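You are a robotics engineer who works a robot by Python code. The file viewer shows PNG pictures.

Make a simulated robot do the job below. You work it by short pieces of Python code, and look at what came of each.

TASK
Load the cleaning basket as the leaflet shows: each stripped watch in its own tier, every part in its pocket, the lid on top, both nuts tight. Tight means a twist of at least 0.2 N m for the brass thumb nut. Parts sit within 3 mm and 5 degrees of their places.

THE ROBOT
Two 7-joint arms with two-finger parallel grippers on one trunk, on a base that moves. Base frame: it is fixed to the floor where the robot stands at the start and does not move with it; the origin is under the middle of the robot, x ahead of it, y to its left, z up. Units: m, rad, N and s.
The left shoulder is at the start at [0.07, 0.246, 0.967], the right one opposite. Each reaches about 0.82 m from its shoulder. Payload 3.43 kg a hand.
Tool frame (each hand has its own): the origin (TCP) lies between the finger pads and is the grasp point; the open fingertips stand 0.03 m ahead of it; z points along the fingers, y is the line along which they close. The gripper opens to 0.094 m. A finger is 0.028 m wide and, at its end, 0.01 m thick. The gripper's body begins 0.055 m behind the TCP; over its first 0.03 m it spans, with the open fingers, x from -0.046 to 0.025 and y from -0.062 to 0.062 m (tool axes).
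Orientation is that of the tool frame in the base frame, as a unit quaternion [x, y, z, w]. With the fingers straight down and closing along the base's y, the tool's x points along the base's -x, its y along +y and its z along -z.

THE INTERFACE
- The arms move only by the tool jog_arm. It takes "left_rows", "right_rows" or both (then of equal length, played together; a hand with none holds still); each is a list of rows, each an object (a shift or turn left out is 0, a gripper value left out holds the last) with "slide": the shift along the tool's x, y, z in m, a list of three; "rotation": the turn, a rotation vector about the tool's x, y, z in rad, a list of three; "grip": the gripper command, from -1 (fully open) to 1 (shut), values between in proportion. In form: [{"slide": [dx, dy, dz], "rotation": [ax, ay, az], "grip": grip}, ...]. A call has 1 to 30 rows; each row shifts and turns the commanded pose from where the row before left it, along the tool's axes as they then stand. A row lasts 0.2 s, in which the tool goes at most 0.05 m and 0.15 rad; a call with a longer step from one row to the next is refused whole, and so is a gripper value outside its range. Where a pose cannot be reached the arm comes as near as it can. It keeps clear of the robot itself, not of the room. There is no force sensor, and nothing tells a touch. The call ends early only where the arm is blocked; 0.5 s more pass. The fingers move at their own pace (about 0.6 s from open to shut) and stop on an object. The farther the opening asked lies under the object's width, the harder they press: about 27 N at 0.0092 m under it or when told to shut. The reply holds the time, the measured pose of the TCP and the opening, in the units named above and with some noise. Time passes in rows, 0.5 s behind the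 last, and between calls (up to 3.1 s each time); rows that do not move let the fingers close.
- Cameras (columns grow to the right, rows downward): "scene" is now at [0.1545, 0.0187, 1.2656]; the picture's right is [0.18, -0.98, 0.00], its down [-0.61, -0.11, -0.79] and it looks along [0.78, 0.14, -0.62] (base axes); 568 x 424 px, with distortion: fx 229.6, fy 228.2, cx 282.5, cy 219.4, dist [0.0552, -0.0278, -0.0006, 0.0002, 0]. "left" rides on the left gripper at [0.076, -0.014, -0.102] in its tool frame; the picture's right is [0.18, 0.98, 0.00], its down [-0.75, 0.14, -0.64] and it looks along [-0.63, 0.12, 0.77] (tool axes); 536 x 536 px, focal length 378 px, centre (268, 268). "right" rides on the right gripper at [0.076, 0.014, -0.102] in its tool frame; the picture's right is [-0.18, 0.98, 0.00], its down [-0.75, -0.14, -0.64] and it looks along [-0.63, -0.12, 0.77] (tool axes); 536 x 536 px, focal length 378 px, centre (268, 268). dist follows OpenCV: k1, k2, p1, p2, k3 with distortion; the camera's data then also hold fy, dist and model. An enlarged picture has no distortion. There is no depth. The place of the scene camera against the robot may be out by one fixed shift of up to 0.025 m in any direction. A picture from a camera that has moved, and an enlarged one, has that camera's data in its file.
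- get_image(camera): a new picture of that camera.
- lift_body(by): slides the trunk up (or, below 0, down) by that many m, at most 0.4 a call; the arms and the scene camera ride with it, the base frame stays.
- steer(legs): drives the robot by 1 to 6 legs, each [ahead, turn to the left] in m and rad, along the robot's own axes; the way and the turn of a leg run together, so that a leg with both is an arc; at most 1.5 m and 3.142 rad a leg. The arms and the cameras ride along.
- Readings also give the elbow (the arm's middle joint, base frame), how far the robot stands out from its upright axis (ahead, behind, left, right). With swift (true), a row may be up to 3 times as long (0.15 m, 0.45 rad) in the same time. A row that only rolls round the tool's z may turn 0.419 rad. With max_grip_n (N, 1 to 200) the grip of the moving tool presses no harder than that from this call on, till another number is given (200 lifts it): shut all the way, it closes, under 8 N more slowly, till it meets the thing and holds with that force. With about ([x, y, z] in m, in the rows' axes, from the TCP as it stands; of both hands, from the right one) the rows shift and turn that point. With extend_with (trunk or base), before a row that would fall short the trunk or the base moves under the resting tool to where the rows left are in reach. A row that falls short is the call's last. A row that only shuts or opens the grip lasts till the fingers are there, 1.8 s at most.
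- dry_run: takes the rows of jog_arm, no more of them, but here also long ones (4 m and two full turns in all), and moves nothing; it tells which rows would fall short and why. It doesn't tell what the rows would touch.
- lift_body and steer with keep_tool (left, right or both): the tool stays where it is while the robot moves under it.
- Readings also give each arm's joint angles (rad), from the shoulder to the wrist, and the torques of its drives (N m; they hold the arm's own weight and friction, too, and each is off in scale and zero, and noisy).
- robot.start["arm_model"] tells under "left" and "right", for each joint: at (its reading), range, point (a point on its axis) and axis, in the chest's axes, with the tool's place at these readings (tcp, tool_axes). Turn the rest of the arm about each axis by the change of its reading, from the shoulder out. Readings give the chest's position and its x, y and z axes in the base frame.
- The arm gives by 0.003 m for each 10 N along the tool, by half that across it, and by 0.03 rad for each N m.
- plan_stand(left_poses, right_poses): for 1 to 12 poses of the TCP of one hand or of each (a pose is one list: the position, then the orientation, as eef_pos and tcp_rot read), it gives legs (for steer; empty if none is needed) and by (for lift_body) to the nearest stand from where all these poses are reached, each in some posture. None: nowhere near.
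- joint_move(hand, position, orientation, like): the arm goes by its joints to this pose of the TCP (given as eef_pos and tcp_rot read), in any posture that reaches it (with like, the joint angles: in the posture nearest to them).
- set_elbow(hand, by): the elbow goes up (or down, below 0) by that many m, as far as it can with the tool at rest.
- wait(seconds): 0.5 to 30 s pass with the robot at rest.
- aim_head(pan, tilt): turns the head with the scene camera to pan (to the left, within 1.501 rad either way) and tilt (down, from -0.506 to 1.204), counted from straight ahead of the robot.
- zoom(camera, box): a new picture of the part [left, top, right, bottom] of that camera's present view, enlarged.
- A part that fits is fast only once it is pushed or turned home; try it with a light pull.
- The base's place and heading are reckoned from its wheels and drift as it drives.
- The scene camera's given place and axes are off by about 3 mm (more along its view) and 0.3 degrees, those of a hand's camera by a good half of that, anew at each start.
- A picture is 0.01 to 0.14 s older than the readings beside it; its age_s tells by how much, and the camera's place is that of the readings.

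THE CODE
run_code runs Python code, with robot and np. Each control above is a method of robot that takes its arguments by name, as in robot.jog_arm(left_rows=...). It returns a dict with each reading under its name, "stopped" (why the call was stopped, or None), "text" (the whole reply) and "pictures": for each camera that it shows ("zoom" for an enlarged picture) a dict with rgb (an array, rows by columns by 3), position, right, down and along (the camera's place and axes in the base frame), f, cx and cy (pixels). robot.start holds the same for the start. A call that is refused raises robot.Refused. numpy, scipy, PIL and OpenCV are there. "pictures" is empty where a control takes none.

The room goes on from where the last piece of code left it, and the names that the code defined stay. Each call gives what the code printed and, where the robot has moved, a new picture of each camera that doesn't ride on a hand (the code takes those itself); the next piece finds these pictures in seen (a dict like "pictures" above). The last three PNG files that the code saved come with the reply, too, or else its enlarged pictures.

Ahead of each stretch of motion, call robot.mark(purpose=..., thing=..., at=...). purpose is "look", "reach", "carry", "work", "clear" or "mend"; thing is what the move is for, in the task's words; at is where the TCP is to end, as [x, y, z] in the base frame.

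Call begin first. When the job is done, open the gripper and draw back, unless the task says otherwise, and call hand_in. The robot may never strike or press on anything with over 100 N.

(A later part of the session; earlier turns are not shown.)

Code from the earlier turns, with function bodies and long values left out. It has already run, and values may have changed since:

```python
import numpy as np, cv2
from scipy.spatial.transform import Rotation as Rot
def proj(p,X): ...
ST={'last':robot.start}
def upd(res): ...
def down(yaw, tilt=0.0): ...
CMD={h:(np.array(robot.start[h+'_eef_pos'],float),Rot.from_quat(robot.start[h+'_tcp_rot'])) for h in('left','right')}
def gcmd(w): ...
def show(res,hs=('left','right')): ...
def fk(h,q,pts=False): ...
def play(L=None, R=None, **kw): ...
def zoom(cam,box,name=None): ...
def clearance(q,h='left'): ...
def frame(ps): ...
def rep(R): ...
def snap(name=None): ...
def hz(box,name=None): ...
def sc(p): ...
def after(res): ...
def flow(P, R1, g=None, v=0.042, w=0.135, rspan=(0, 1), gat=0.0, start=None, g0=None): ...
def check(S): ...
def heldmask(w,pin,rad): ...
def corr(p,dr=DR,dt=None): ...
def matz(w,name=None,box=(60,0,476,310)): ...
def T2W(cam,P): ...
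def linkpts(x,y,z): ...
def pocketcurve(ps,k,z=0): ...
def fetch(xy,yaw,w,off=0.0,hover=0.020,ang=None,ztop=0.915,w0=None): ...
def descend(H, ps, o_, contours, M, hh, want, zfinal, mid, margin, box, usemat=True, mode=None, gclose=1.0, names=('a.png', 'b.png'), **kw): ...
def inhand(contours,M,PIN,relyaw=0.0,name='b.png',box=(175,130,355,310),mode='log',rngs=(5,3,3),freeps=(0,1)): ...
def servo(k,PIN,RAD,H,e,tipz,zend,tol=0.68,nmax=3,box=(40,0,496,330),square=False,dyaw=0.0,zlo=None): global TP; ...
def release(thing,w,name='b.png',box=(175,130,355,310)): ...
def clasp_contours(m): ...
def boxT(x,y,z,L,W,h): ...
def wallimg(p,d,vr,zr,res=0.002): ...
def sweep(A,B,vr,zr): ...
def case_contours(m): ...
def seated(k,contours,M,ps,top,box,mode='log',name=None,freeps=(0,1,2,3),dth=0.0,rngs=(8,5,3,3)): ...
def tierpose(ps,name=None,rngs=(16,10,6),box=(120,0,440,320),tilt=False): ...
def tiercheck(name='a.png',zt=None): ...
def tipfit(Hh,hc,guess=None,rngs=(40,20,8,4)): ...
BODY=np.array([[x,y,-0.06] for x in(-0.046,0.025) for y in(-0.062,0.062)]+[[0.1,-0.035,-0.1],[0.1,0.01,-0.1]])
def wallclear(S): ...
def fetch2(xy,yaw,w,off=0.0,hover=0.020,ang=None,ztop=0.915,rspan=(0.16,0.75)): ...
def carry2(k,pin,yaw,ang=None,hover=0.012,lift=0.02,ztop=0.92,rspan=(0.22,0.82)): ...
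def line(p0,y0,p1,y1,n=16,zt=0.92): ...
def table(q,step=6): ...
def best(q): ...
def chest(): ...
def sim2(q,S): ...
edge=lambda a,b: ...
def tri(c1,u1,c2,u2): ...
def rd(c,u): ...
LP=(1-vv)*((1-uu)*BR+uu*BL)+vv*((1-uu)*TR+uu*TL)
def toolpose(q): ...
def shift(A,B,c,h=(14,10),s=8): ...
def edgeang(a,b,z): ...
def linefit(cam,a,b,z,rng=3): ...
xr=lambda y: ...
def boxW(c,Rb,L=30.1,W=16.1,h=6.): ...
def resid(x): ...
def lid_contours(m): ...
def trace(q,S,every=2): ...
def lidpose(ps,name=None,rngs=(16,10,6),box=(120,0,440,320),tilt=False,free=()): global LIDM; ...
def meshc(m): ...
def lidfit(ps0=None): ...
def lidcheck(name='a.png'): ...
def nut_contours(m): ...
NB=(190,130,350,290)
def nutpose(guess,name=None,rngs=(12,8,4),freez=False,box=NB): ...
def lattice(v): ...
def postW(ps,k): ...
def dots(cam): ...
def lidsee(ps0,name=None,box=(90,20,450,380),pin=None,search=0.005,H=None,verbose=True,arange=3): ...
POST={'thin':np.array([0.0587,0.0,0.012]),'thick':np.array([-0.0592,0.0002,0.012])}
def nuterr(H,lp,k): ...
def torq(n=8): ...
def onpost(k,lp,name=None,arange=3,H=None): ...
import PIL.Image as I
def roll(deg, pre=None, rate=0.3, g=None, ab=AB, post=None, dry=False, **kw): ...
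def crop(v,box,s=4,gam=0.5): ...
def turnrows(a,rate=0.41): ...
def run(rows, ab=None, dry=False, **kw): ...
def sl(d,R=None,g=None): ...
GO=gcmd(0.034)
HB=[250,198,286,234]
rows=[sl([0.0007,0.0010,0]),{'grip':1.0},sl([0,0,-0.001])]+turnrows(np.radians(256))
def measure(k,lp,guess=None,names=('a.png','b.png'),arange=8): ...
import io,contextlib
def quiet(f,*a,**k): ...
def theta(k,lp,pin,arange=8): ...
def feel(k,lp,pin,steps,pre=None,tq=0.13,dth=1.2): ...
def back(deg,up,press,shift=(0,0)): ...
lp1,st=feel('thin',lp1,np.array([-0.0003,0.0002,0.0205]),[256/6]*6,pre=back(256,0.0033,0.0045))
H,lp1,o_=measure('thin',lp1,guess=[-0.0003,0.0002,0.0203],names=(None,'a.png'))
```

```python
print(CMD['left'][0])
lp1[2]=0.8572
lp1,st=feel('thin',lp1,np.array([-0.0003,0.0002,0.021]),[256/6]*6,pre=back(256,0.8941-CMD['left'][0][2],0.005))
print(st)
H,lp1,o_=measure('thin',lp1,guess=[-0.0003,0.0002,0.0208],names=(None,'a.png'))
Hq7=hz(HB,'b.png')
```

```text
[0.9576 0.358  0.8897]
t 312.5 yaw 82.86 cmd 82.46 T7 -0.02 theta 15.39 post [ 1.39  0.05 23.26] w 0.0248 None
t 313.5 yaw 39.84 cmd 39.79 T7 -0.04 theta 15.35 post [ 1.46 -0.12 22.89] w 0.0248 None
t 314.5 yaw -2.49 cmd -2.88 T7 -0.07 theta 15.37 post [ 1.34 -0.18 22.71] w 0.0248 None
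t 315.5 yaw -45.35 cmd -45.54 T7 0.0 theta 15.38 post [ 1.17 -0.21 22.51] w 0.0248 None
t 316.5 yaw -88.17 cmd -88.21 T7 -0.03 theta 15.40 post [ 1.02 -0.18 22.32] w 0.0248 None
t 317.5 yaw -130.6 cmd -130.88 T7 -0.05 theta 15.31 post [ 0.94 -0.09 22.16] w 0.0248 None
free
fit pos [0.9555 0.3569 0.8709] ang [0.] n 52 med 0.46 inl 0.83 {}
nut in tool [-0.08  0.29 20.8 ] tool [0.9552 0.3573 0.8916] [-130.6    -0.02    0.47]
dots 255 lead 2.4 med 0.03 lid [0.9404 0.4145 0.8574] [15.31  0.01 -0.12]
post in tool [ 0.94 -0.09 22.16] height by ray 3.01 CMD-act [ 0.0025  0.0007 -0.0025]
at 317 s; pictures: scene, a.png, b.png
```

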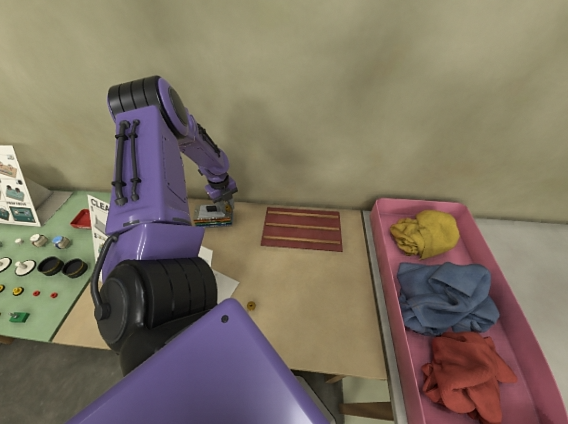

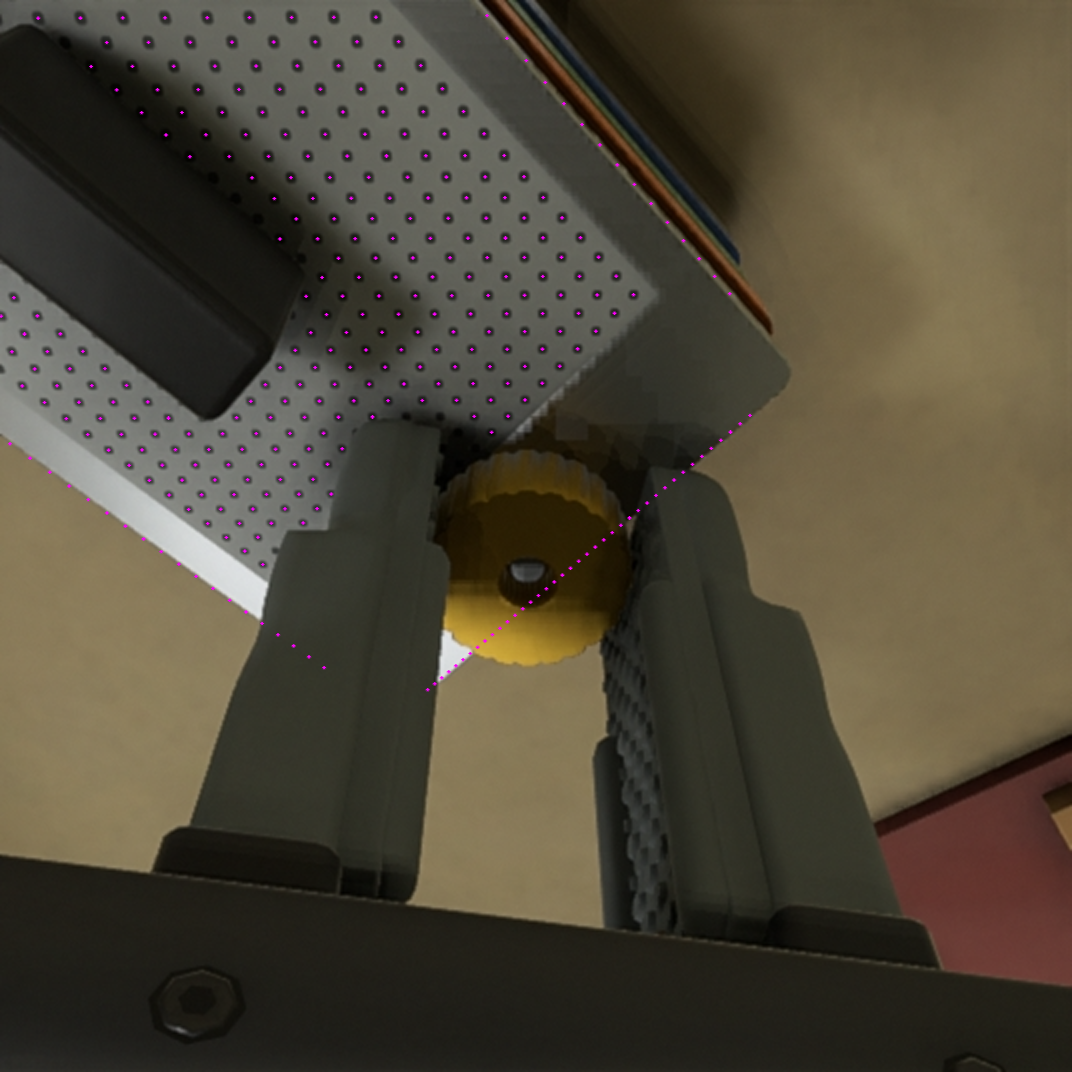

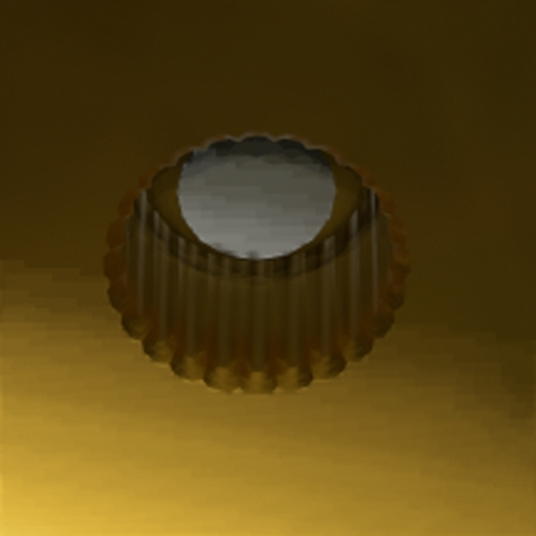

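```python
lp1,st=feel('thin',lp1,np.array([-0.0003,0.0002,0.021]),[256/7]*7,pre=back(256,0.8937-CMD['left'][0][2],0.005))
print(st)
H,lp1,o_=measure('thin',lp1,guess=[-0.0003,0.0002,0.0212],names=(None,'a.png'))
Hq8=hz(HB,'b.png')
```

```text
t 322.5 yaw 88.87 cmd 88.55 T7 -0.02 theta 15.39 post [ 1.83  0.11 22.6 ] w 0.0232 None
t 323.5 yaw 52.13 cmd 51.98 T7 -0.03 theta 15.35 post [ 1.94 -0.02 22.43] w 0.0232 None
t 324.5 yaw 15.53 cmd 15.41 T7 -0.03 theta 15.45 post [ 1.9  -0.16 22.24] w 0.0232 None
t 325.5 yaw -21.15 cmd -21.16 T7 -0.07 theta 15.26 post [ 1.79 -0.28 22.25] w 0.0232 None
t 326.5 yaw -57.05 cmd -57.73 T7 -0.25 theta 15.27 post [ 1.47 -0.3  22.12] w 0.0232 None
seat
fit pos [0.9564 0.3561 0.87  ] ang [0.] n 44 med 0.35 inl 0.70 {}
nut in tool [ 0.26  0.26 21.2 ] tool [0.9561 0.3558 0.8912] [-57.05  -0.4    0.37]
dots 283 lead 1.8 med 0.03 lid [0.9398 0.4135 0.8572] [15.27  0.06  0.08]
post in tool [ 1.47 -0.3  22.12] height by ray 2.89 CMD-act [ 0.0021  0.0015 -0.0025]
at 326 s; pictures: scene, a.png, b.png
```

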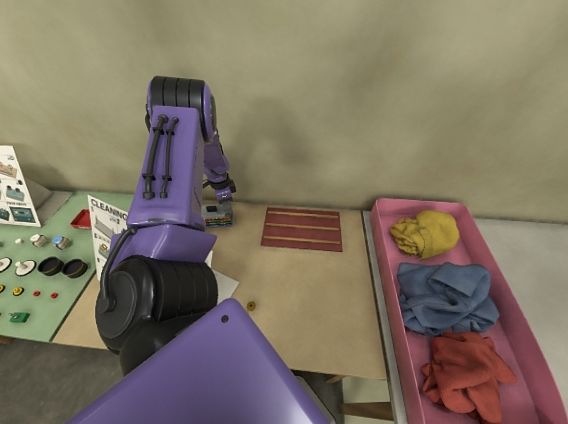

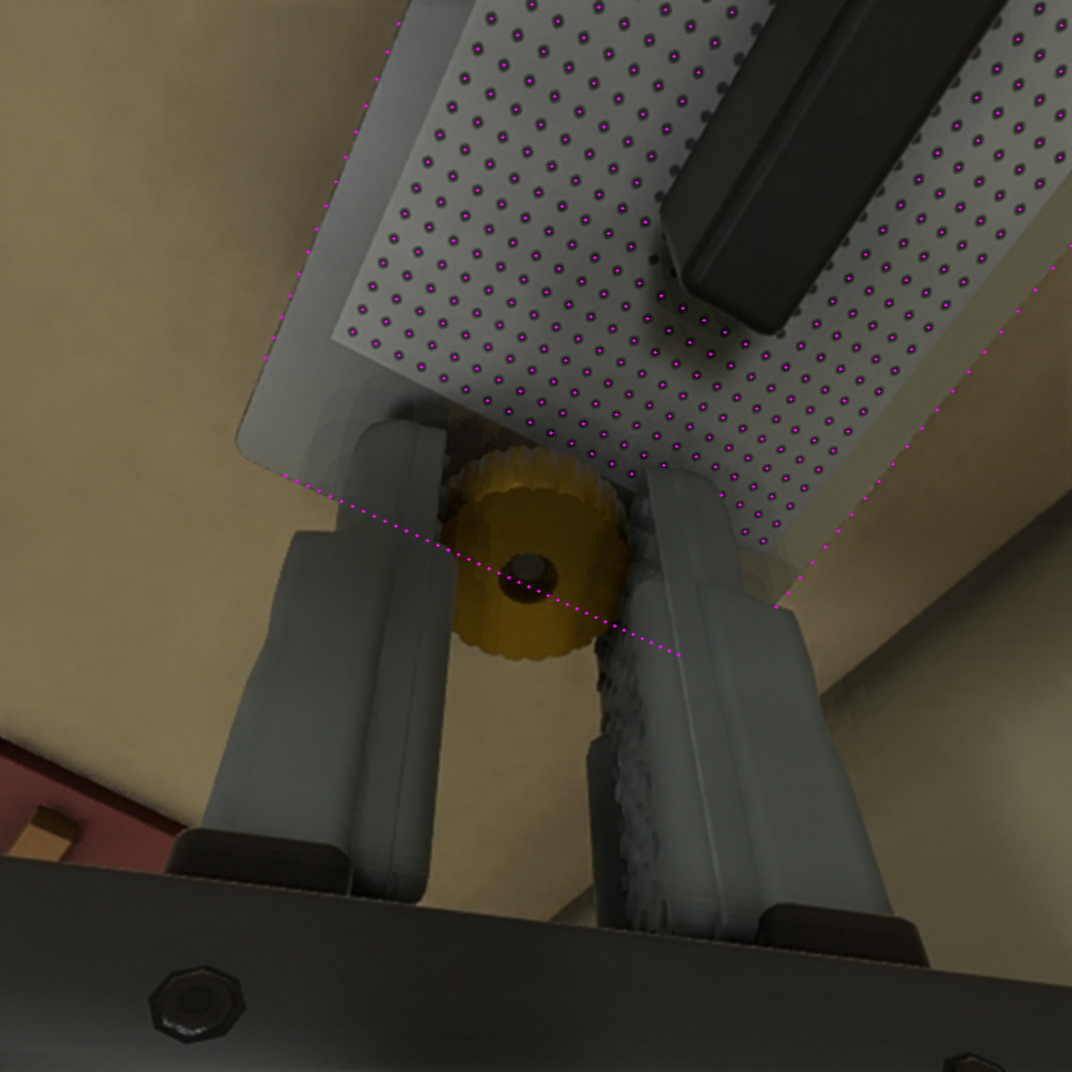

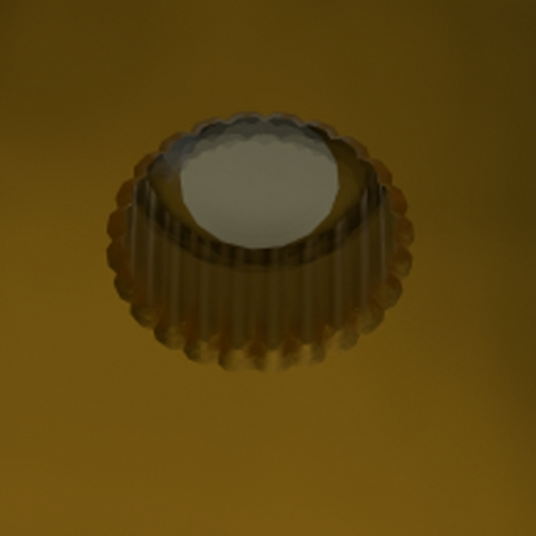

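```python
lp1,st=feel('thin',lp1,np.array([0.0003,0.0002,0.021]),[12],pre=[sl([0,0,-0.0015])],tq=0.35)
print(st)
Hq9=hz([215,140,335,260],'a.png')
```

```text
t 327.5 yaw -68.72 cmd -69.73 T7 -0.36 theta 15.40 post [ 1.32 -0.29 21.93] w 0.0233 None
free
at 327 s; pictures: scene, a.png
```

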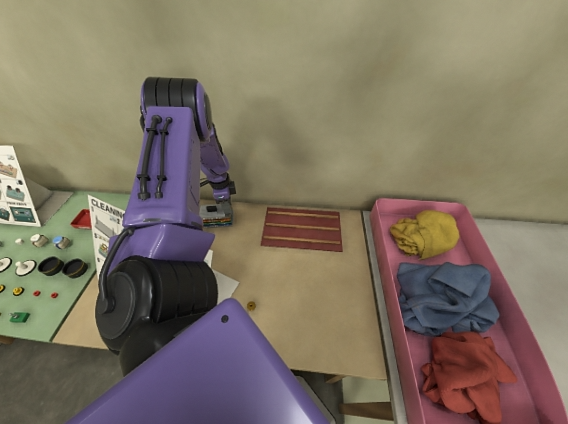

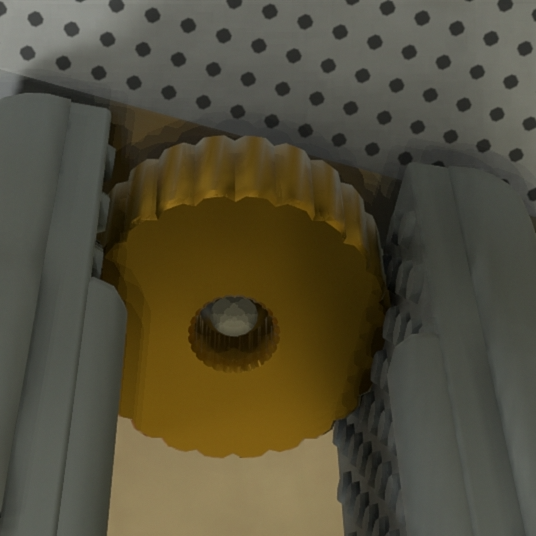

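```python
print(BODY.round(3).tolist())
pT=postW(lp1,'thick');print(pT)
for y in range(120,241,10): print(y,wallclear([(np.r_[pT[:2],0.893],down(np.radians(y)),None)]),end='; ')
print()
S1=sc() if False else None
z=zoom('scene',[225,280,275,330],'a.png')
```

```text
[[-0.046, -0.062, -0.06], [-0.046, 0.062, -0.06], [0.025, -0.062, -0.06], [0.025, 0.062, -0.06], [0.1, -0.035, -0.1], [0.1, 0.01, -0.1]]
[0.9242 0.471  0.8692]
120 0.0426; 130 0.0304; 140 0.0209; 150 0.0142; 160 0.0106; 170 0.0102; 180 0.013; 190 0.0154; 200 0.0166; 210 0.0208; 220 0.0278; 230 0.0376; 240 0.0497;
at 327 s; pictures: a.png
```

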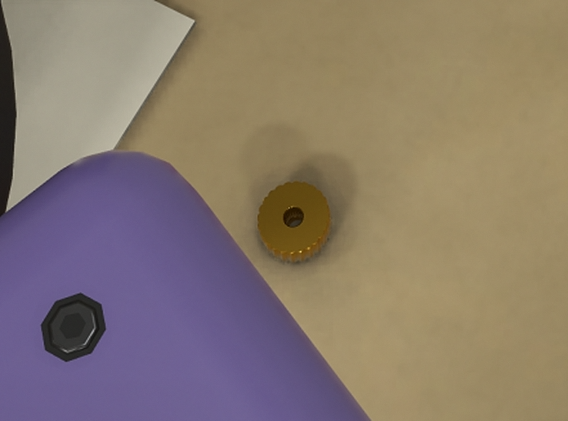

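```python
p,R=CMD['left'];G36=gcmd(0.036)
S0=[(p+[0,0,0.0055],R,None),(p+[0,0,0.0065],R,G36)]
for yaw in (90,110):
    S=flow([[p[0],p[1]-0.002,0.925],[0.92,0.30,0.945],[0.84,0.185,0.945],[0.74,0.135,0.925],[0.66,0.165,0.885],[0.6365,0.179,0.858]],(down(np.radians(yaw)),np.radians(yaw+69.7)),G36,rspan=(0.04,0.72),start=(S0[-1][0],R))
    print(yaw,len(S),wallclear(S))
    q=trace(np.array(ST['last']['left_joint angles']),S0+S,3)
    print(check(S0+S))
```

```text
90 27 0.0196
[0.958 0.357 0.893] [ 2.18  0.84 -0.56  1.37  0.32 -0.7  -1.46] [0.237 0.234 0.255 0.236 0.263 0.234] [0.762 0.274 1.342]
[0.958 0.354 0.928] [ 2.29  0.77 -0.66  1.44  0.36 -0.74 -1.36] [0.245 0.246 0.277 0.25  0.263 0.22 ] [0.754 0.265 1.369]
[0.927 0.309 0.944] [ 2.34  0.58 -0.71  1.67  0.51 -0.65 -1.06] [0.252 0.258 0.297 0.247 0.244 0.182] [0.745 0.222 1.403]
[0.902 0.272 0.945] [ 2.33  0.44 -0.69  1.81  0.66 -0.59 -0.75] [0.253 0.264 0.302 0.236 0.229 0.16 ] [0.739 0.185 1.415]
[0.881 0.236 0.945] [ 2.31  0.32 -0.66  1.92  0.82 -0.55 -0.43] [0.253 0.269 0.306 0.226 0.217 0.151] [0.73  0.149 1.422]
[0.859 0.204 0.945] [ 2.3   0.2  -0.62  2.02  0.98 -0.53 -0.1 ] [0.253 0.274 0.311 0.212 0.203 0.155] [0.717 0.116 1.427]
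[0.831 0.178 0.945] [ 2.31  0.09 -0.57  2.12  1.12 -0.5   0.22] [0.253 0.28  0.317 0.194 0.184 0.175] [0.702 0.089 1.432]
[0.79  0.151 0.938] [ 2.33  0.02 -0.48  2.25  1.29 -0.41  0.49] [0.253 0.284 0.32  0.171 0.162 0.164] [0.687 0.073 1.438]
[0.724 0.137 0.92 ] [ 2.39  0.21 -0.31  2.42  2.22 -0.1  -0.31] [0.253 0.279 0.301 0.132 0.127 0.135] [0.704 0.12  1.444]
[0.642 0.175 0.866] [ 1.98 -0.05 -0.31  2.52  2.75 -0.69 -0.33] [0.253 0.264 0.255 0.075 0.075 0.09 ] [0.709 0.021 1.346]
[0.636 0.179 0.858] [ 1.93 -0.05 -0.31  2.51  2.8  -0.73 -0.34] [0.253 0.261 0.247 0.073 0.073 0.087] [0.712 0.018 1.333]
sim q [ 1.93  -0.052 -0.305  2.51   2.797 -0.733 -0.338] min clear 0.073 elbow [0.712 0.019 1.333] rows 29
left hand would fall short: row 27 (row 27: joint 4 at its end (1 is at the shoulder); short by 0.038 m and 0.0 rad; no clear posture reaches the last pose from here; it does with the base -0.1 m ahead and 0.0 to the left; it does with the tool turned by [-0.262, 0.0, 0.0] rad about the base axes; with extend_with the robot looks for a place from which the rows are in reach)
False
110 30 0.0193
[0.958 0.357 0.893] [ 2.18  0.84 -0.56  1.37  0.32 -0.7  -1.46] [0.237 0.234 0.255 0.236 0.263 0.234] [0.762 0.274 1.342]
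[0.958 0.355 0.927] [ 2.28  0.77 -0.66  1.43  0.36 -0.74 -1.37] [0.245 0.246 0.276 0.25  0.263 0.221] [0.754 0.265 1.368]
[0.932 0.317 0.943] [ 2.33  0.6  -0.71  1.64  0.5  -0.67 -1.06] [0.251 0.256 0.295 0.249 0.247 0.186] [0.747 0.227 1.399]
[0.908 0.282 0.945] [ 2.32  0.47 -0.7   1.78  0.66 -0.61 -0.76] [0.253 0.262 0.301 0.239 0.233 0.164] [0.741 0.191 1.412]
[0.89  0.25  0.945] [ 2.3   0.35 -0.68  1.88  0.81 -0.58 -0.45] [0.253 0.267 0.304 0.23  0.222 0.156] [0.734 0.157 1.418]
[0.871 0.22  0.945] [ 2.29  0.24 -0.65  1.97  0.96 -0.56 -0.12] [0.253 0.272 0.308 0.22  0.211 0.159] [0.724 0.125 1.422]
[0.849 0.194 0.945] [ 2.28  0.13 -0.62  2.05  1.09 -0.55  0.21] [0.253 0.276 0.314 0.206 0.197 0.177] [0.711 0.097 1.425]
[0.823 0.171 0.944] [ 2.29  0.04 -0.57  2.15  1.22 -0.52  0.53] [0.253 0.281 0.319 0.189 0.179 0.18 ] [0.696 0.075 1.429]
[0.785 0.148 0.937] [ 2.32 -0.02 -0.48  2.26  1.37 -0.43  0.8 ] [0.253 0.285 0.321 0.168 0.16  0.162] [0.682 0.062 1.435]
[0.722 0.137 0.919] [ 2.34  0.06 -0.34  2.42  1.94 -0.25  0.48] [0.253 0.283 0.308 0.131 0.126 0.134] [0.69  0.077 1.438]
[0.642 0.175 0.866] [ 1.94 -0.16 -0.33  2.52  2.71 -0.76  0.19] [0.253 0.267 0.261 0.075 0.075 0.089] [ 0.691 -0.005  1.335]
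[0.636 0.179 0.858] [ 1.89 -0.16 -0.33  2.51  2.76 -0.8   0.17] [0.253 0.264 0.254 0.073 0.073 0.087] [ 0.693 -0.006  1.322]
sim q [ 1.894 -0.163 -0.327  2.51   2.756 -0.799  0.174] min clear 0.073 elbow [ 0.693 -0.006  1.322] rows 32
left hand would fall short: row 15, 16, 17 (row 15: joint 4 at its end (1 is at the shoulder); short by 0.031 m and 0.0 rad; no clear posture reaches the last pose from here; it does with the base -0.1 m ahead and 0.0 to the left; it does with the tool turned by [-0.244, 0.105, 0.0] rad about the base axes; with extend_with the robot looks for a place from which the rows are in reach)
False
at 327 s; pictures: scene
```

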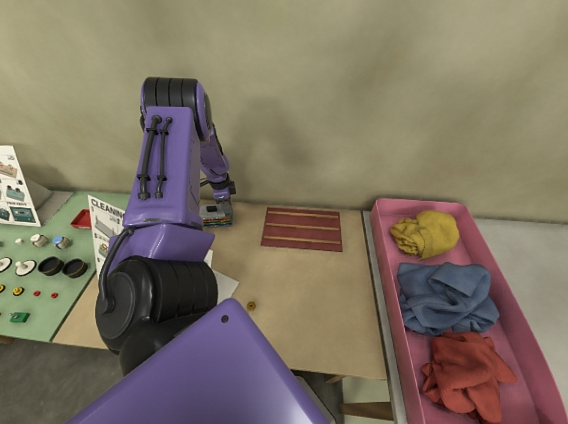

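```python
q=np.array(ST['last']['left_joint angles']);c,Rc=chest();t,B,P=fk('left',q,True);Pw=Rc.apply(P)+c;tw=Rc.apply(t)+c
print(Pw.round(3),tw.round(3))
print(LP.min(0),LP.max(0),LP.shape)
Z=zoom('scene',[185,130,265,210],'a.png')
Z2=zoom('scene',[170,225,260,315],'b.png')
R_=robot.get_image(camera='right')['pictures']['right'];I.fromarray(R_['rgb']).save('c.png')
```

```text
[[0.452 0.141 1.258]
 [0.494 0.196 1.258]
 [0.571 0.218 1.291]
 [0.761 0.274 1.343]
 [0.84  0.305 1.27 ]
 [0.957 0.357 1.082]
 [0.957 0.357 1.027]] [0.958 0.356 0.892]
[0.5256 0.2474 0.801 ] [0.7573 0.6901 1.0731] (1200, 3)
at 327 s; pictures: a.png, b.png, c.png
```

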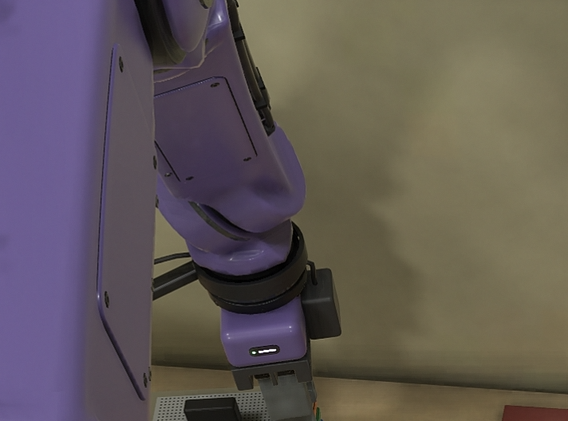

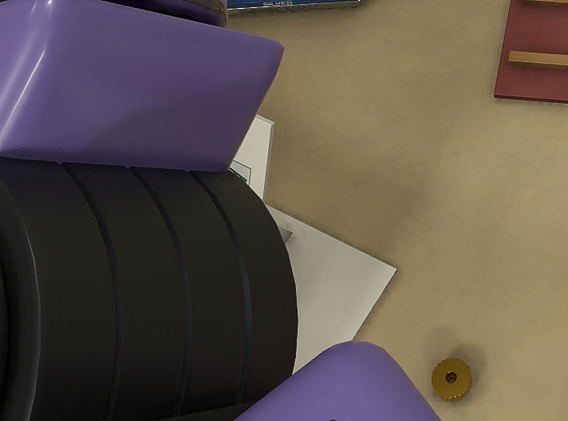

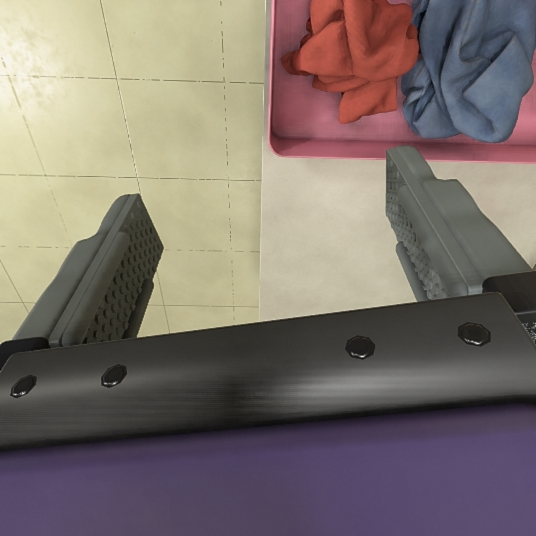

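```python
hd=-0.658;bk=0.10;dB=-bk*np.array([np.cos(hd),np.sin(hd),0]);print(dB)
N1=np.array([0.6355,0.179,0.813]);LP0=LP.copy()
p,R=CMD['left'];YN=110
hov=N1+[0.012,-0.022,0.058]
S0=[(p+[0,0,0.0055],R,None),(p+[0,0,0.0065],R,G36)]
S=flow([[p[0],p[1]-0.002,0.925],[0.925,0.30,0.945],[0.85,0.195,0.935],hov-dB],(down(np.radians(YN)),np.radians(YN+69.7)),G36,rspan=(0.04,0.95),start=(S0[-1][0],R))
print(len(S),wallclear(S));q=trace(np.array(ST['last']['left_joint angles']),S0+S,4);print(check(S0+S))
# after the base has gone back: everything seen from the old stand
LP=LP0-dB
try:
    print('ride end',clearance(q)[0].round(3))
    Rn=down(np.radians(YN))
    Sd=flow([N1+[0.002,-0.004,0.036]-dB,N1+[0,0,0.0215]-dB],Rn,start=(hov-dB,Rn));q=trace(q,Sd,2)
    for YT in (185,):
        St=flow([N1+[0.002,-0.006,0.045]-dB,np.array([0.70,0.135,0.90])-dB,np.array([0.80,0.17,0.93])-dB,np.array([0.875,0.33,0.945])-dB,np.r_[pT[:2],0.937]-dB],(down(np.radians(YT)),np.radians(YT-YN)),start=(N1+[0,0,0.0215]-dB,Rn),rspan=(0.15,0.9))
        print('to post',len(St));q2=trace(q,St,3)
        Sr=[(np.r_[pT[:2],0.893]-dB,down(np.radians(y)),None) for y in np.arange(YT,-190,-10)]
        print('stroke');trace(q2,Sr,5)
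finally:
    LP=LP0
```

```text
[-0.0791  0.0612 -0.    ]
27 0.019
[0.958 0.357 0.893] [ 2.18  0.84 -0.56  1.37  0.32 -0.7  -1.46] [0.237 0.234 0.255 0.236 0.263 0.234] [0.762 0.274 1.342]
[0.952 0.344 0.935] [ 2.3   0.71 -0.68  1.49  0.41 -0.73 -1.25] [0.247 0.249 0.284 0.253 0.26  0.209] [0.753 0.253 1.379]
[0.916 0.285 0.945] [ 2.32  0.49 -0.7   1.74  0.61 -0.62 -0.84] [0.253 0.261 0.301 0.244 0.239 0.171] [0.743 0.197 1.409]
[0.886 0.241 0.942] [ 2.29  0.34 -0.66  1.9   0.82 -0.56 -0.43] [0.253 0.267 0.304 0.228 0.221 0.156] [0.734 0.152 1.417]
[0.856 0.201 0.936] [ 2.27  0.2  -0.6   2.02  1.02 -0.51 -0.02] [0.253 0.273 0.307 0.208 0.201 0.163] [0.721 0.113 1.421]
[0.821 0.166 0.926] [ 2.26  0.09 -0.52  2.13  1.21 -0.45  0.39] [0.253 0.277 0.309 0.185 0.181 0.184] [0.707 0.083 1.421]
[0.778 0.13  0.904] [ 2.24  0.06 -0.37  2.22  1.44 -0.3   0.71] [0.253 0.277 0.305 0.168 0.167 0.177] [0.703 0.07  1.416]
[0.727 0.096 0.871] [ 2.14 -0.04 -0.22  2.27  2.13 -0.28  0.49] [0.253 0.275 0.299 0.166 0.166 0.187] [0.696 0.032 1.389]
sim q [ 2.139 -0.043 -0.223  2.268  2.128 -0.277  0.493] min clear 0.154 elbow [0.696 0.032 1.389] rows 29
every row is in reach
True
ride end [0.3   0.301 0.254 0.092 0.092 0.107]
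[0.723 0.103 0.865] [ 2.11 -0.07 -0.24  2.27  2.19 -0.33  0.47] [0.299 0.299 0.25  0.086 0.086 0.101] [0.694 0.024 1.38 ]
[0.715 0.117 0.84 ] [ 1.98 -0.12 -0.28  2.24  2.34 -0.45  0.42] [0.293 0.289 0.229 0.076 0.076 0.093] [0.696 0.006 1.346]
[0.715 0.118 0.834] [ 1.96 -0.12 -0.28  2.23  2.36 -0.46  0.41] [0.291 0.287 0.225 0.076 0.076 0.093] [0.697 0.004 1.34 ]
to post 16
[0.716 0.114 0.853] [ 2.04 -0.11 -0.27  2.27  2.3  -0.42  0.44] [0.296 0.294 0.239 0.078 0.078 0.092] [0.694 0.011 1.361]
[0.801 0.076 0.909] [ 2.34  0.59 -0.04  2.09  1.82  0.46  0.15] [0.293 0.29  0.241 0.127 0.126 0.137] [0.746 0.206 1.403]
[0.894 0.124 0.933] [ 2.42  0.79 -0.1   1.84  1.99  0.7  -0.03] [0.291 0.287 0.245 0.169 0.166 0.169] [0.745 0.265 1.389]
[0.938 0.223 0.944] [ 2.57  0.93 -0.31  1.68  2.08  0.79 -0.02] [0.294 0.29  0.241 0.182 0.184 0.184] [0.73  0.314 1.381]
[0.98  0.338 0.943] [ 2.6   1.09 -0.44  1.37  2.18  0.94 -0.08] [0.29  0.276 0.221 0.18  0.197 0.198] [0.723 0.35  1.349]
[1.003 0.41  0.937] [ 2.46  1.23 -0.32  1.07  2.18  1.09 -0.3 ] [0.281 0.243 0.193 0.167 0.201 0.203] [0.725 0.366 1.309]
stroke
[1.003 0.41  0.893] [ 2.12  1.27 -0.02  0.98  2.2   1.04 -0.3 ] [0.272 0.209 0.158 0.14  0.202 0.213] [0.733 0.361 1.276]
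[1.003 0.41  0.893] [ 2.11  1.32  0.06  0.98  2.08  1.07 -1.14] [0.272 0.205 0.152 0.135 0.202 0.213] [0.728 0.369 1.27 ]
[1.003 0.41  0.893] [ 2.1   1.36  0.14  0.98  1.99  1.1  -2.  ] [0.272 0.202 0.147 0.131 0.202 0.214] [0.724 0.375 1.266]
[1.003 0.41  0.893] [ 2.08  1.38  0.2   0.98  1.93  1.12 -2.86] [0.272 0.2   0.144 0.128 0.202 0.171] [0.721 0.378 1.262]
[1.003 0.41  0.893] [ 2.06  1.4   0.26  0.98  1.89  1.13 -3.73] [0.272 0.198 0.141 0.125 0.202 0.149] [0.719 0.381 1.259]
[1.003 0.41  0.893] [ 2.03  1.41  0.3   0.98  1.86  1.14 -4.6 ] [0.272 0.196 0.139 0.124 0.202 0.172] [0.717 0.383 1.257]
[1.003 0.41  0.893] [ 2.01  1.42  0.34  0.98  1.83  1.15 -5.46] [0.272 0.195 0.137 0.122 0.202 0.213] [0.716 0.384 1.255]
[1.003 0.41  0.893] [ 1.99  1.43  0.37  0.98  1.81  1.16 -6.34] [0.272 0.195 0.136 0.121 0.202 0.213] [0.715 0.385 1.254]
[1.003 0.41  0.893] [ 1.98  1.43  0.38  0.98  1.81  1.16 -6.68] [0.272 0.194 0.136 0.121 0.202 0.214] [0.715 0.386 1.253]
at 327 s; pictures: scene
```

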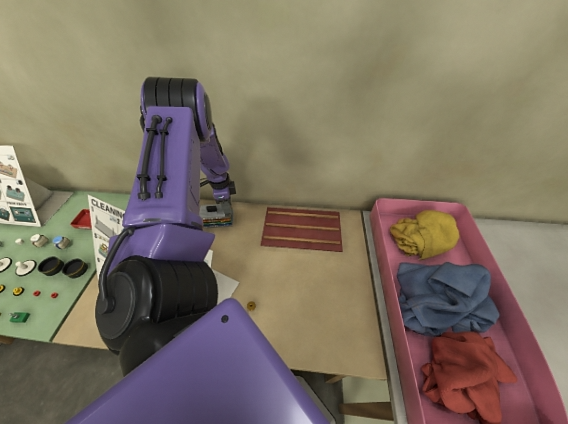

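```python
robot.mark(purpose='clear',thing='brass thumb nut',at=[0.957,0.355,0.925])
A=S0+[(S0[-1][0],S0[-1][1],G36)][:0]+S
# first rows: unload, open, rise; then on to the other nut
res=play(A[:2]);show(res,('left',))
Hrel=hz([215,140,335,260],'b.png')
robot.mark(purpose='reach',thing='brass thumb nut',at=[float(x) for x in hov])
res=play(A[2:]);after(res)
print(res['robot x, y, heading'])
Z=zoom('scene',[185,180,245,235],'a.png')
```

```text
t 328.8 stopped None
left [0.9559, 0.3579, 0.8926] ypr [-69.64  -0.16  -0.03] w 0.0365 q [2.199, 0.836, -0.574, 1.389, 0.314, -0.688, -1.464]
t 334.9 stopped None
left [0.7247, 0.0957, 0.8711] ypr [109.79   0.15  -0.39] w 0.0365 q [2.147, -0.073, -0.223, 2.286, 2.168, -0.297, 0.482]
 torq [9.37, -0.53, -1.71, -0.18, 0.09, -0.08, -0.03] elbow [0.6904, 0.027, 1.3886] leaflet clear [0.25 0.27 0.3  0.16 0.16 0.19]
[0.2886, 0.047, -0.658]
at 335 s; pictures: scene, b.png, a.png
```

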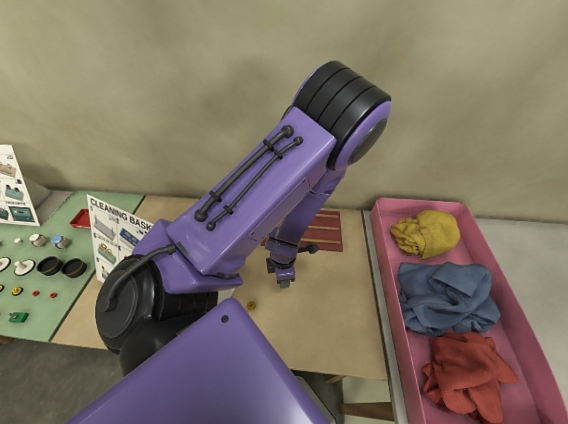

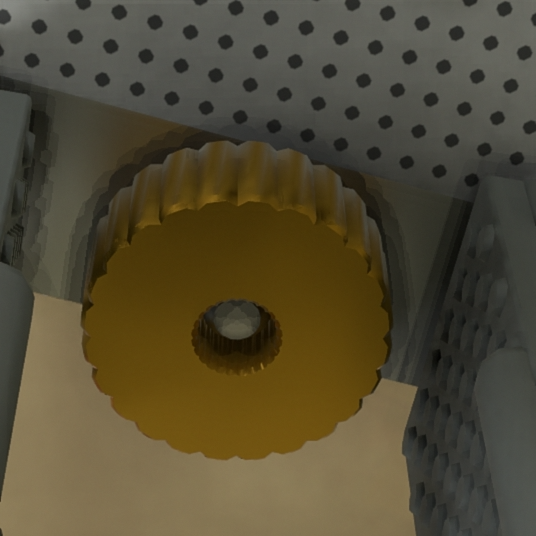

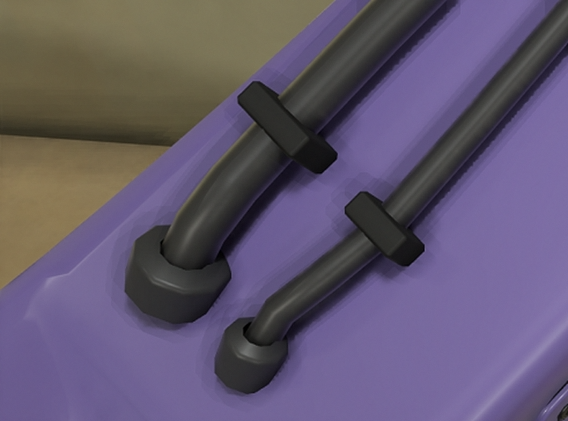

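```python
H=snap('a.png');print(H['tool'][0],proj(H,N1))
Z=zoom('scene',[235,225,335,320],'b.png')
```

```text
[0.7252 0.0949 0.8712] [[319.9354 339.9343]]
at 335 s; pictures: a.png, b.png
```

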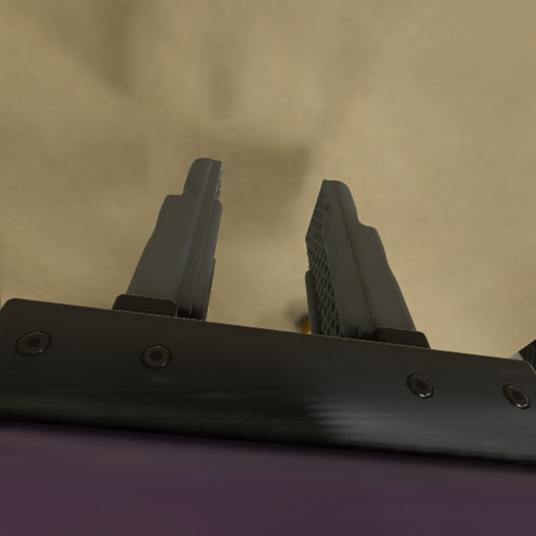

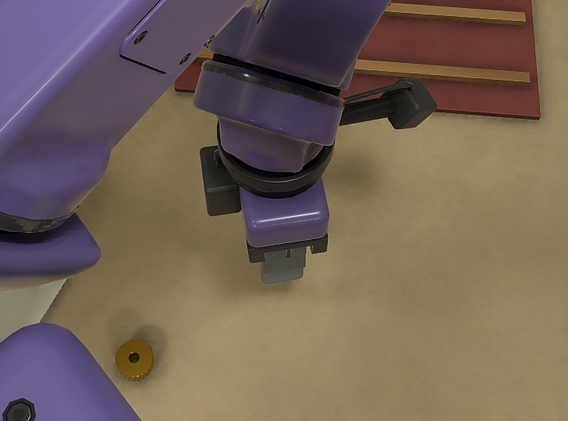

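```python
r0=ST['last'];x0,y0,h0=r0['robot x, y, heading']
res=upd(robot.steer(legs=[[-0.10,0]]));after(res);print(res['robot x, y, heading'],res['stopped'])
x1,y1,h1=res['robot x, y, heading'];Rz=Rot.from_euler('z',h1-h0)
p,R=CMD['left'];CMD['left']=(Rz.apply(p-[x0,y0,0])+[x1,y1,0],Rz*R);print(CMD['left'][0],rep(CMD['left'][1]))
H=snap('a.png');print(H['tool'][0],proj(H,N1));print(NB)
```

```text
t 336.5 stopped None
left [0.6439, 0.1576, 0.8711] ypr [109.79   0.18  -0.54] w 0.0365 q [2.147, -0.072, -0.223, 2.286, 2.168, -0.297, 0.482]
 torq [9.61, -1.12, -2.2, 0.0, 0.1, -0.1, -0.03] elbow [0.6085, 0.087, 1.3865] leaflet clear [0.3  0.3  0.26 0.09 0.09 0.1 ]
[0.2094, 0.1031, -0.664] None
[0.6477 0.1493 0.871 ] [109.66   0.     0.  ]
[0.6443 0.157  0.8717] [[259.8851 214.8523]]
(190, 130, 350, 290)
at 336 s; pictures: scene, a.png
```

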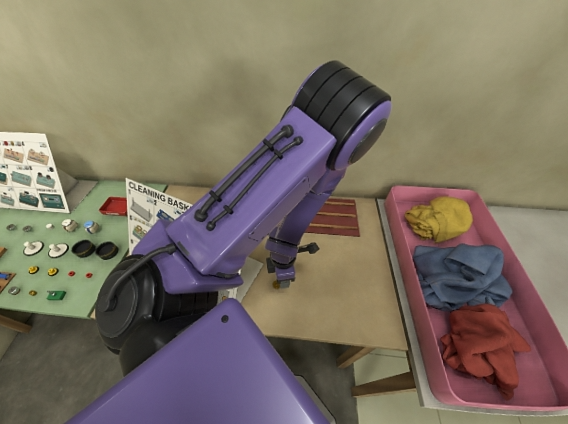

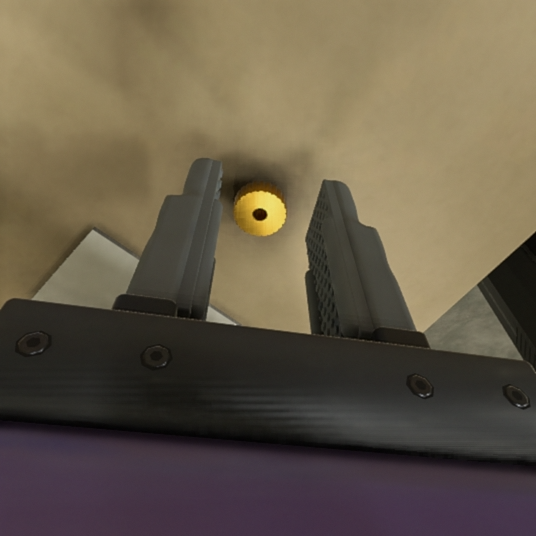

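```python
CMD['left']=(np.array([0.6458,0.1578,0.871]),down(np.radians(110)))
H,Hz,p,o_=nutpose(N1,'a.png',rngs=(16,8,4),freez=True,box=(200,150,320,270));print(p)
p_n=p.copy()
print(CMD['left'][0]-H['tool'][0])
```

```text
fit pos [0.6356 0.179  0.8128] ang [0.] n 59 med 0.45 inl 0.71 {}
nut in tool [-23.77   1.15  58.84] tool [0.6443 0.157  0.8717] [109.78   0.1   -0.39]
[0.6356 0.179  0.8128 0.    ]
[ 0.0015  0.0008 -0.0007]
at 336 s; pictures: a.png
```

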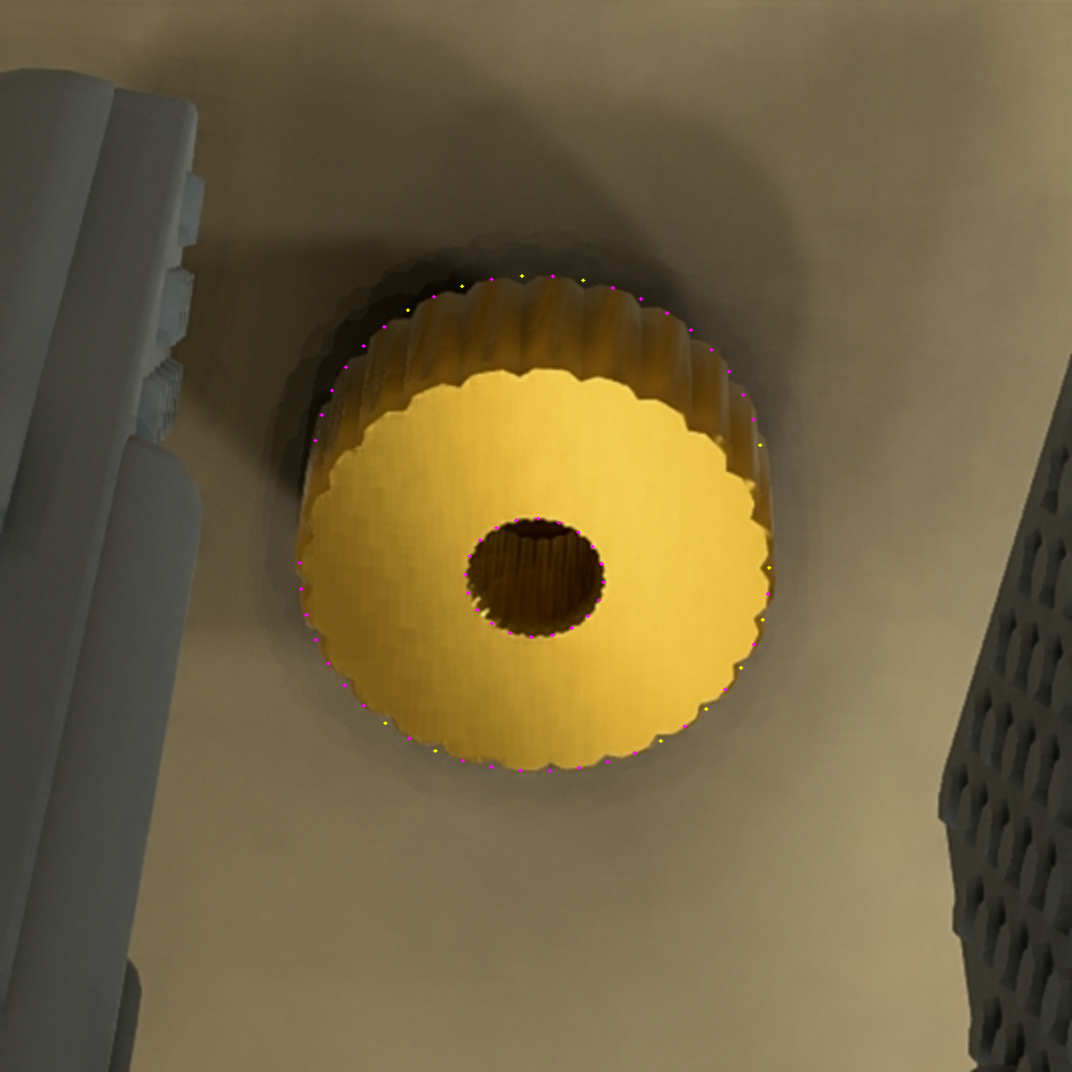

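```python
p,R=CMD['left'];t,Rt=H['tool'];d=Rt.apply([-0.0224,0.0009,0.0369]);goal=p+d
S=flow([p+np.r_[d[:2]*0.9,d[2]*0.5],goal],R,v=0.015)
print(check(S));robot.mark(purpose='reach',thing='brass thumb nut',at=[float(x) for x in t+d])
res=play(S);after(res);print(clearance(np.array(res['left_joint angles']))[0].round(3))
H,Hz,p_,o_=nutpose(H['tool'][0]+d+Rt.apply([-0.001,0.0002,0.0214]),'a.png',rngs=(16,8,4),freez=True)
Z=zoom('scene',[110,170,300,320],'b.png')
```

```text
sim q [ 1.969 -0.108 -0.278  2.225  2.335 -0.437  0.421] min clear 0.075 elbow [0.618 0.071 1.342] rows 6
every row is in reach
False
t 338.0 stopped None
left [0.638, 0.1773, 0.8342] ypr [109.79   0.15  -0.39] w 0.0365 q [1.969, -0.129, -0.283, 2.238, 2.37, -0.459, 0.408]
 torq [9.75, -0.76, -2.44, 1.27, 0.13, -0.1, -0.04] elbow [0.617, 0.0661, 1.3373] leaflet clear [0.29 0.29 0.23 0.08 0.08 0.1 ]
[0.289 0.285 0.226 0.077 0.077 0.096]
fit pos [0.6357 0.1784 0.8128] ang [0.] n 64 med 0.50 inl 0.67 {}
nut in tool [-2.61  2.01 20.96] tool [0.6383 0.1766 0.8337] [109.72   0.01  -0.29]
at 338 s; pictures: scene, a.png, b.png
```

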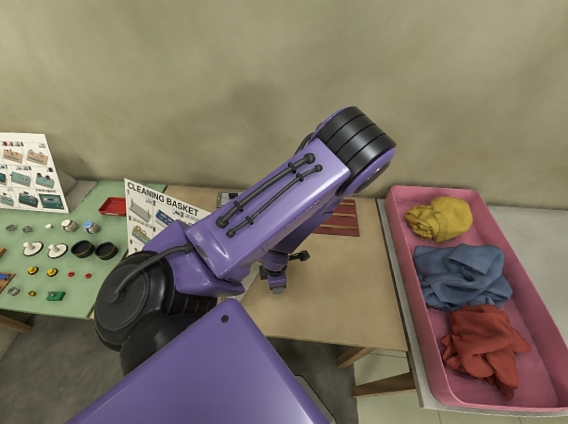

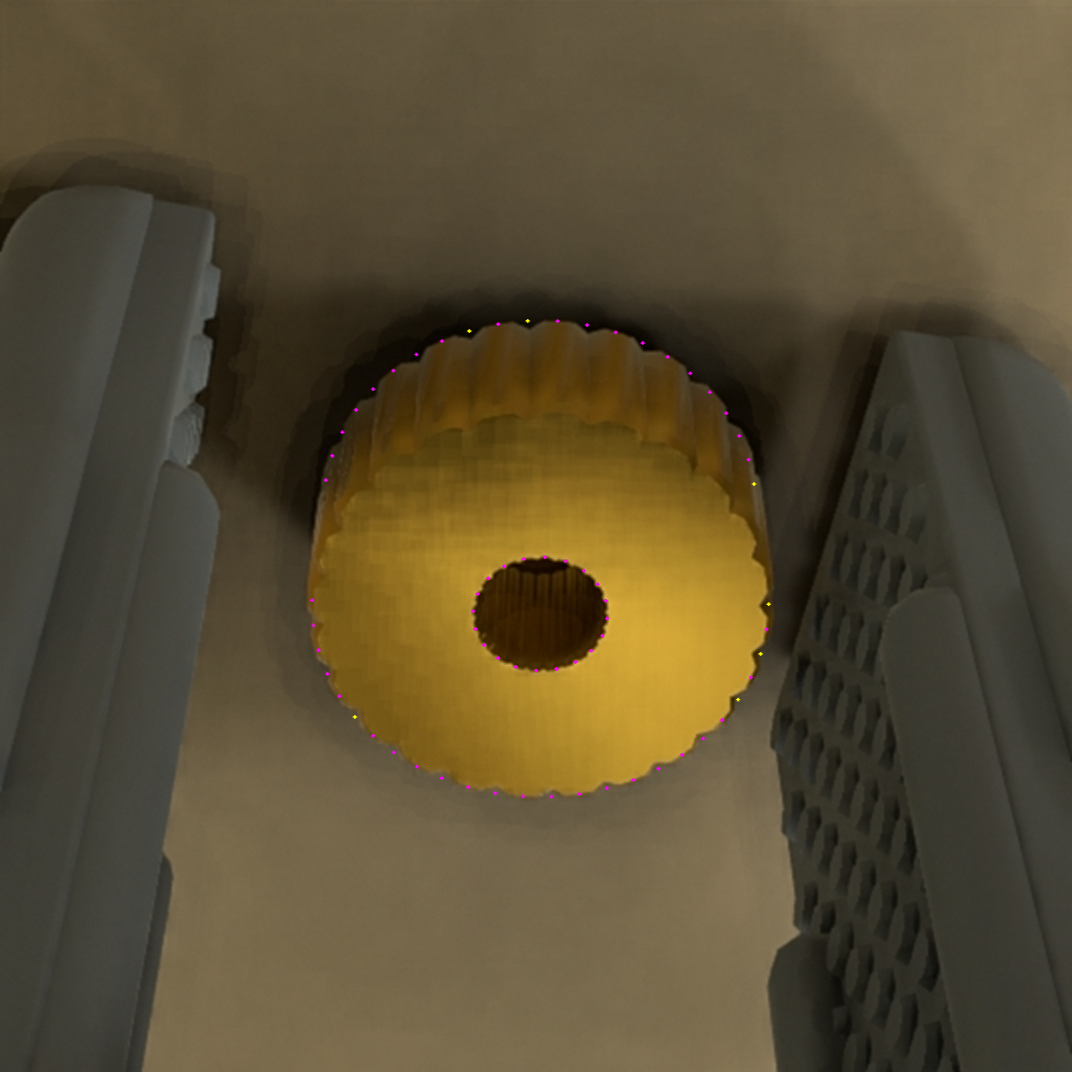

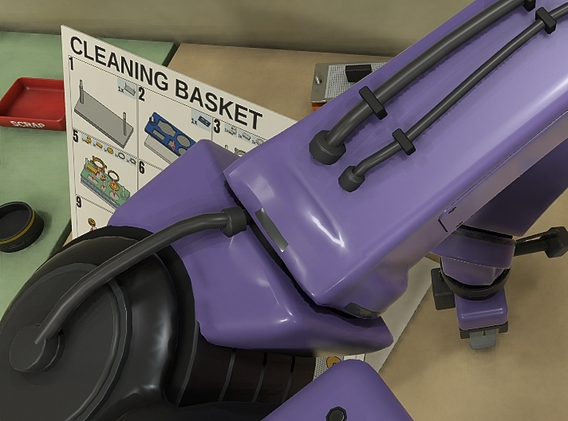

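```python
p,R=CMD['left'];d=R.apply([-0.0016,0.0017,-0.0003])
res=play([(p+d,R,None),(p+d,R,1.0)]);after(res)
H,Hz,p_,o_=nutpose(p_[:3],'a.png',rngs=(16,8,4),freez=True)
p,R=CMD['left']
for YT,path in ((185,[[0.70,0.172,0.895],[0.79,0.19,0.925],[0.87,0.31,0.945]]),(160,[[0.70,0.175,0.89],[0.78,0.205,0.92],[0.865,0.33,0.945]])):
    St=flow([p+[0.001,-0.002,0.022]]+path+[np.r_[pT[:2],0.937]],(down(np.radians(YT)),np.radians(YT-110)),rspan=(0.1,0.9))
    print('to post',len(St),wallclear(St));q2=trace(np.array(ST['last']['left_joint angles']),St,2);check(St)
```

```text
t 338.8 stopped None
left [0.6359, 0.1791, 0.8338] ypr [109.79   0.15  -0.39] w 0.0233 q [1.969, -0.134, -0.283, 2.246, 2.381, -0.468, 0.405]
 torq [9.64, -0.86, -2.85, 2.07, 0.11, -0.06, 0.0] elbow [0.616, 0.0633, 1.3387] leaflet clear [0.29 0.29 0.23 0.08 0.08 0.09]
fit pos [0.6347 0.1777 0.8151] ang [0.] n 25 med 0.80 inl 0.56 {}
nut in tool [-0.09  2.28 20.66] tool [0.6368 0.1784 0.8358] [109.71   0.02  -0.36]
to post 16 0.0156
[0.636 0.178 0.852] [ 2.04 -0.11 -0.28  2.29  2.31 -0.43  0.43] [0.293 0.292 0.237 0.075 0.075 0.09 ] [0.615 0.072 1.36 ]
[0.69  0.172 0.891] [ 2.34  0.53 -0.16  2.21  1.6   0.28  0.42] [0.291 0.289 0.232 0.081 0.081 0.101] [0.665 0.255 1.405]
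[0.762 0.181 0.917] [ 2.45  0.74 -0.15  2.02  1.88  0.56  0.04] [0.291 0.288 0.24  0.126 0.122 0.13 ] [0.663 0.317 1.398]
[0.813 0.208 0.932] [ 2.49  0.82 -0.18  1.87  1.98  0.69 -0.01] [0.29  0.287 0.243 0.162 0.158 0.161] [0.661 0.341 1.39 ]
[0.849 0.265 0.942] [ 2.57  0.91 -0.29  1.74  2.05  0.78 -0.03] [0.292 0.288 0.242 0.179 0.179 0.18 ] [0.652 0.37  1.383]
[0.879 0.33  0.945] [ 2.62  0.99 -0.39  1.58  2.12  0.86 -0.04] [0.29  0.284 0.234 0.185 0.192 0.193] [0.647 0.393 1.369]
[0.906 0.402 0.943] [ 2.61  1.1  -0.44  1.35  2.18  0.96 -0.09] [0.286 0.272 0.218 0.182 0.201 0.202] [0.646 0.412 1.345]
[0.922 0.462 0.938] [ 2.53  1.2  -0.38  1.13  2.18  1.07 -0.26] [0.28  0.249 0.197 0.17  0.202 0.203] [0.645 0.427 1.315]
[0.924 0.471 0.937] [ 2.51  1.22 -0.36  1.09  2.17  1.08 -0.29] [0.279 0.243 0.193 0.167 0.202 0.203] [0.645 0.429 1.309]
sim q [ 2.508  1.222 -0.363  1.089  2.176  1.084 -0.291] min clear 0.073 elbow [0.645 0.429 1.309] rows 16
every row is in reach
to post 14 0.0106
[0.636 0.178 0.853] [ 2.05 -0.11 -0.28  2.29  2.3  -0.43  0.43] [0.293 0.292 0.237 0.075 0.075 0.089] [0.615 0.073 1.361]
[0.698 0.175 0.889] [ 2.32  1.39  0.19  2.19  0.96  1.16 -0.01] [0.272 0.209 0.132 0.056 0.082 0.104] [0.64  0.444 1.271]
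[0.77  0.199 0.917] [ 2.52  1.5   0.15  2.01  1.04  1.32 -0.19] [0.273 0.203 0.133 0.1   0.12  0.129] [0.624 0.461 1.257]
[0.824 0.255 0.936] [ 2.54  1.76  0.35  1.84  0.86  1.63 -0.38] [0.27  0.179 0.103 0.091 0.157 0.16 ] [0.591 0.484 1.201]
[0.863 0.327 0.945] [ 2.48  1.84  0.52  1.66  0.82  1.72 -0.47] [0.272 0.182 0.099 0.089 0.178 0.179] [0.576 0.492 1.188]
[0.898 0.4   0.944] [ 2.51  1.83  0.52  1.4   0.86  1.7  -0.54] [0.271 0.18  0.1   0.091 0.194 0.195] [0.58 0.49 1.19]
[0.921 0.461 0.938] [ 2.62  1.76  0.37  1.14  1.    1.62 -0.68] [0.269 0.177 0.106 0.097 0.201 0.203] [0.594 0.482 1.202]
[0.924 0.471 0.937] [ 2.66  1.74  0.31  1.09  1.04  1.6  -0.71] [0.269 0.176 0.107 0.099 0.202 0.203] [0.598 0.48  1.204]
sim q [ 3.056  1.493 -0.467  1.089  1.549  1.331 -0.639] min clear 0.057 elbow [0.616 0.469 1.261] rows 14
every row is in reach
at 339 s; pictures: scene, a.png
```

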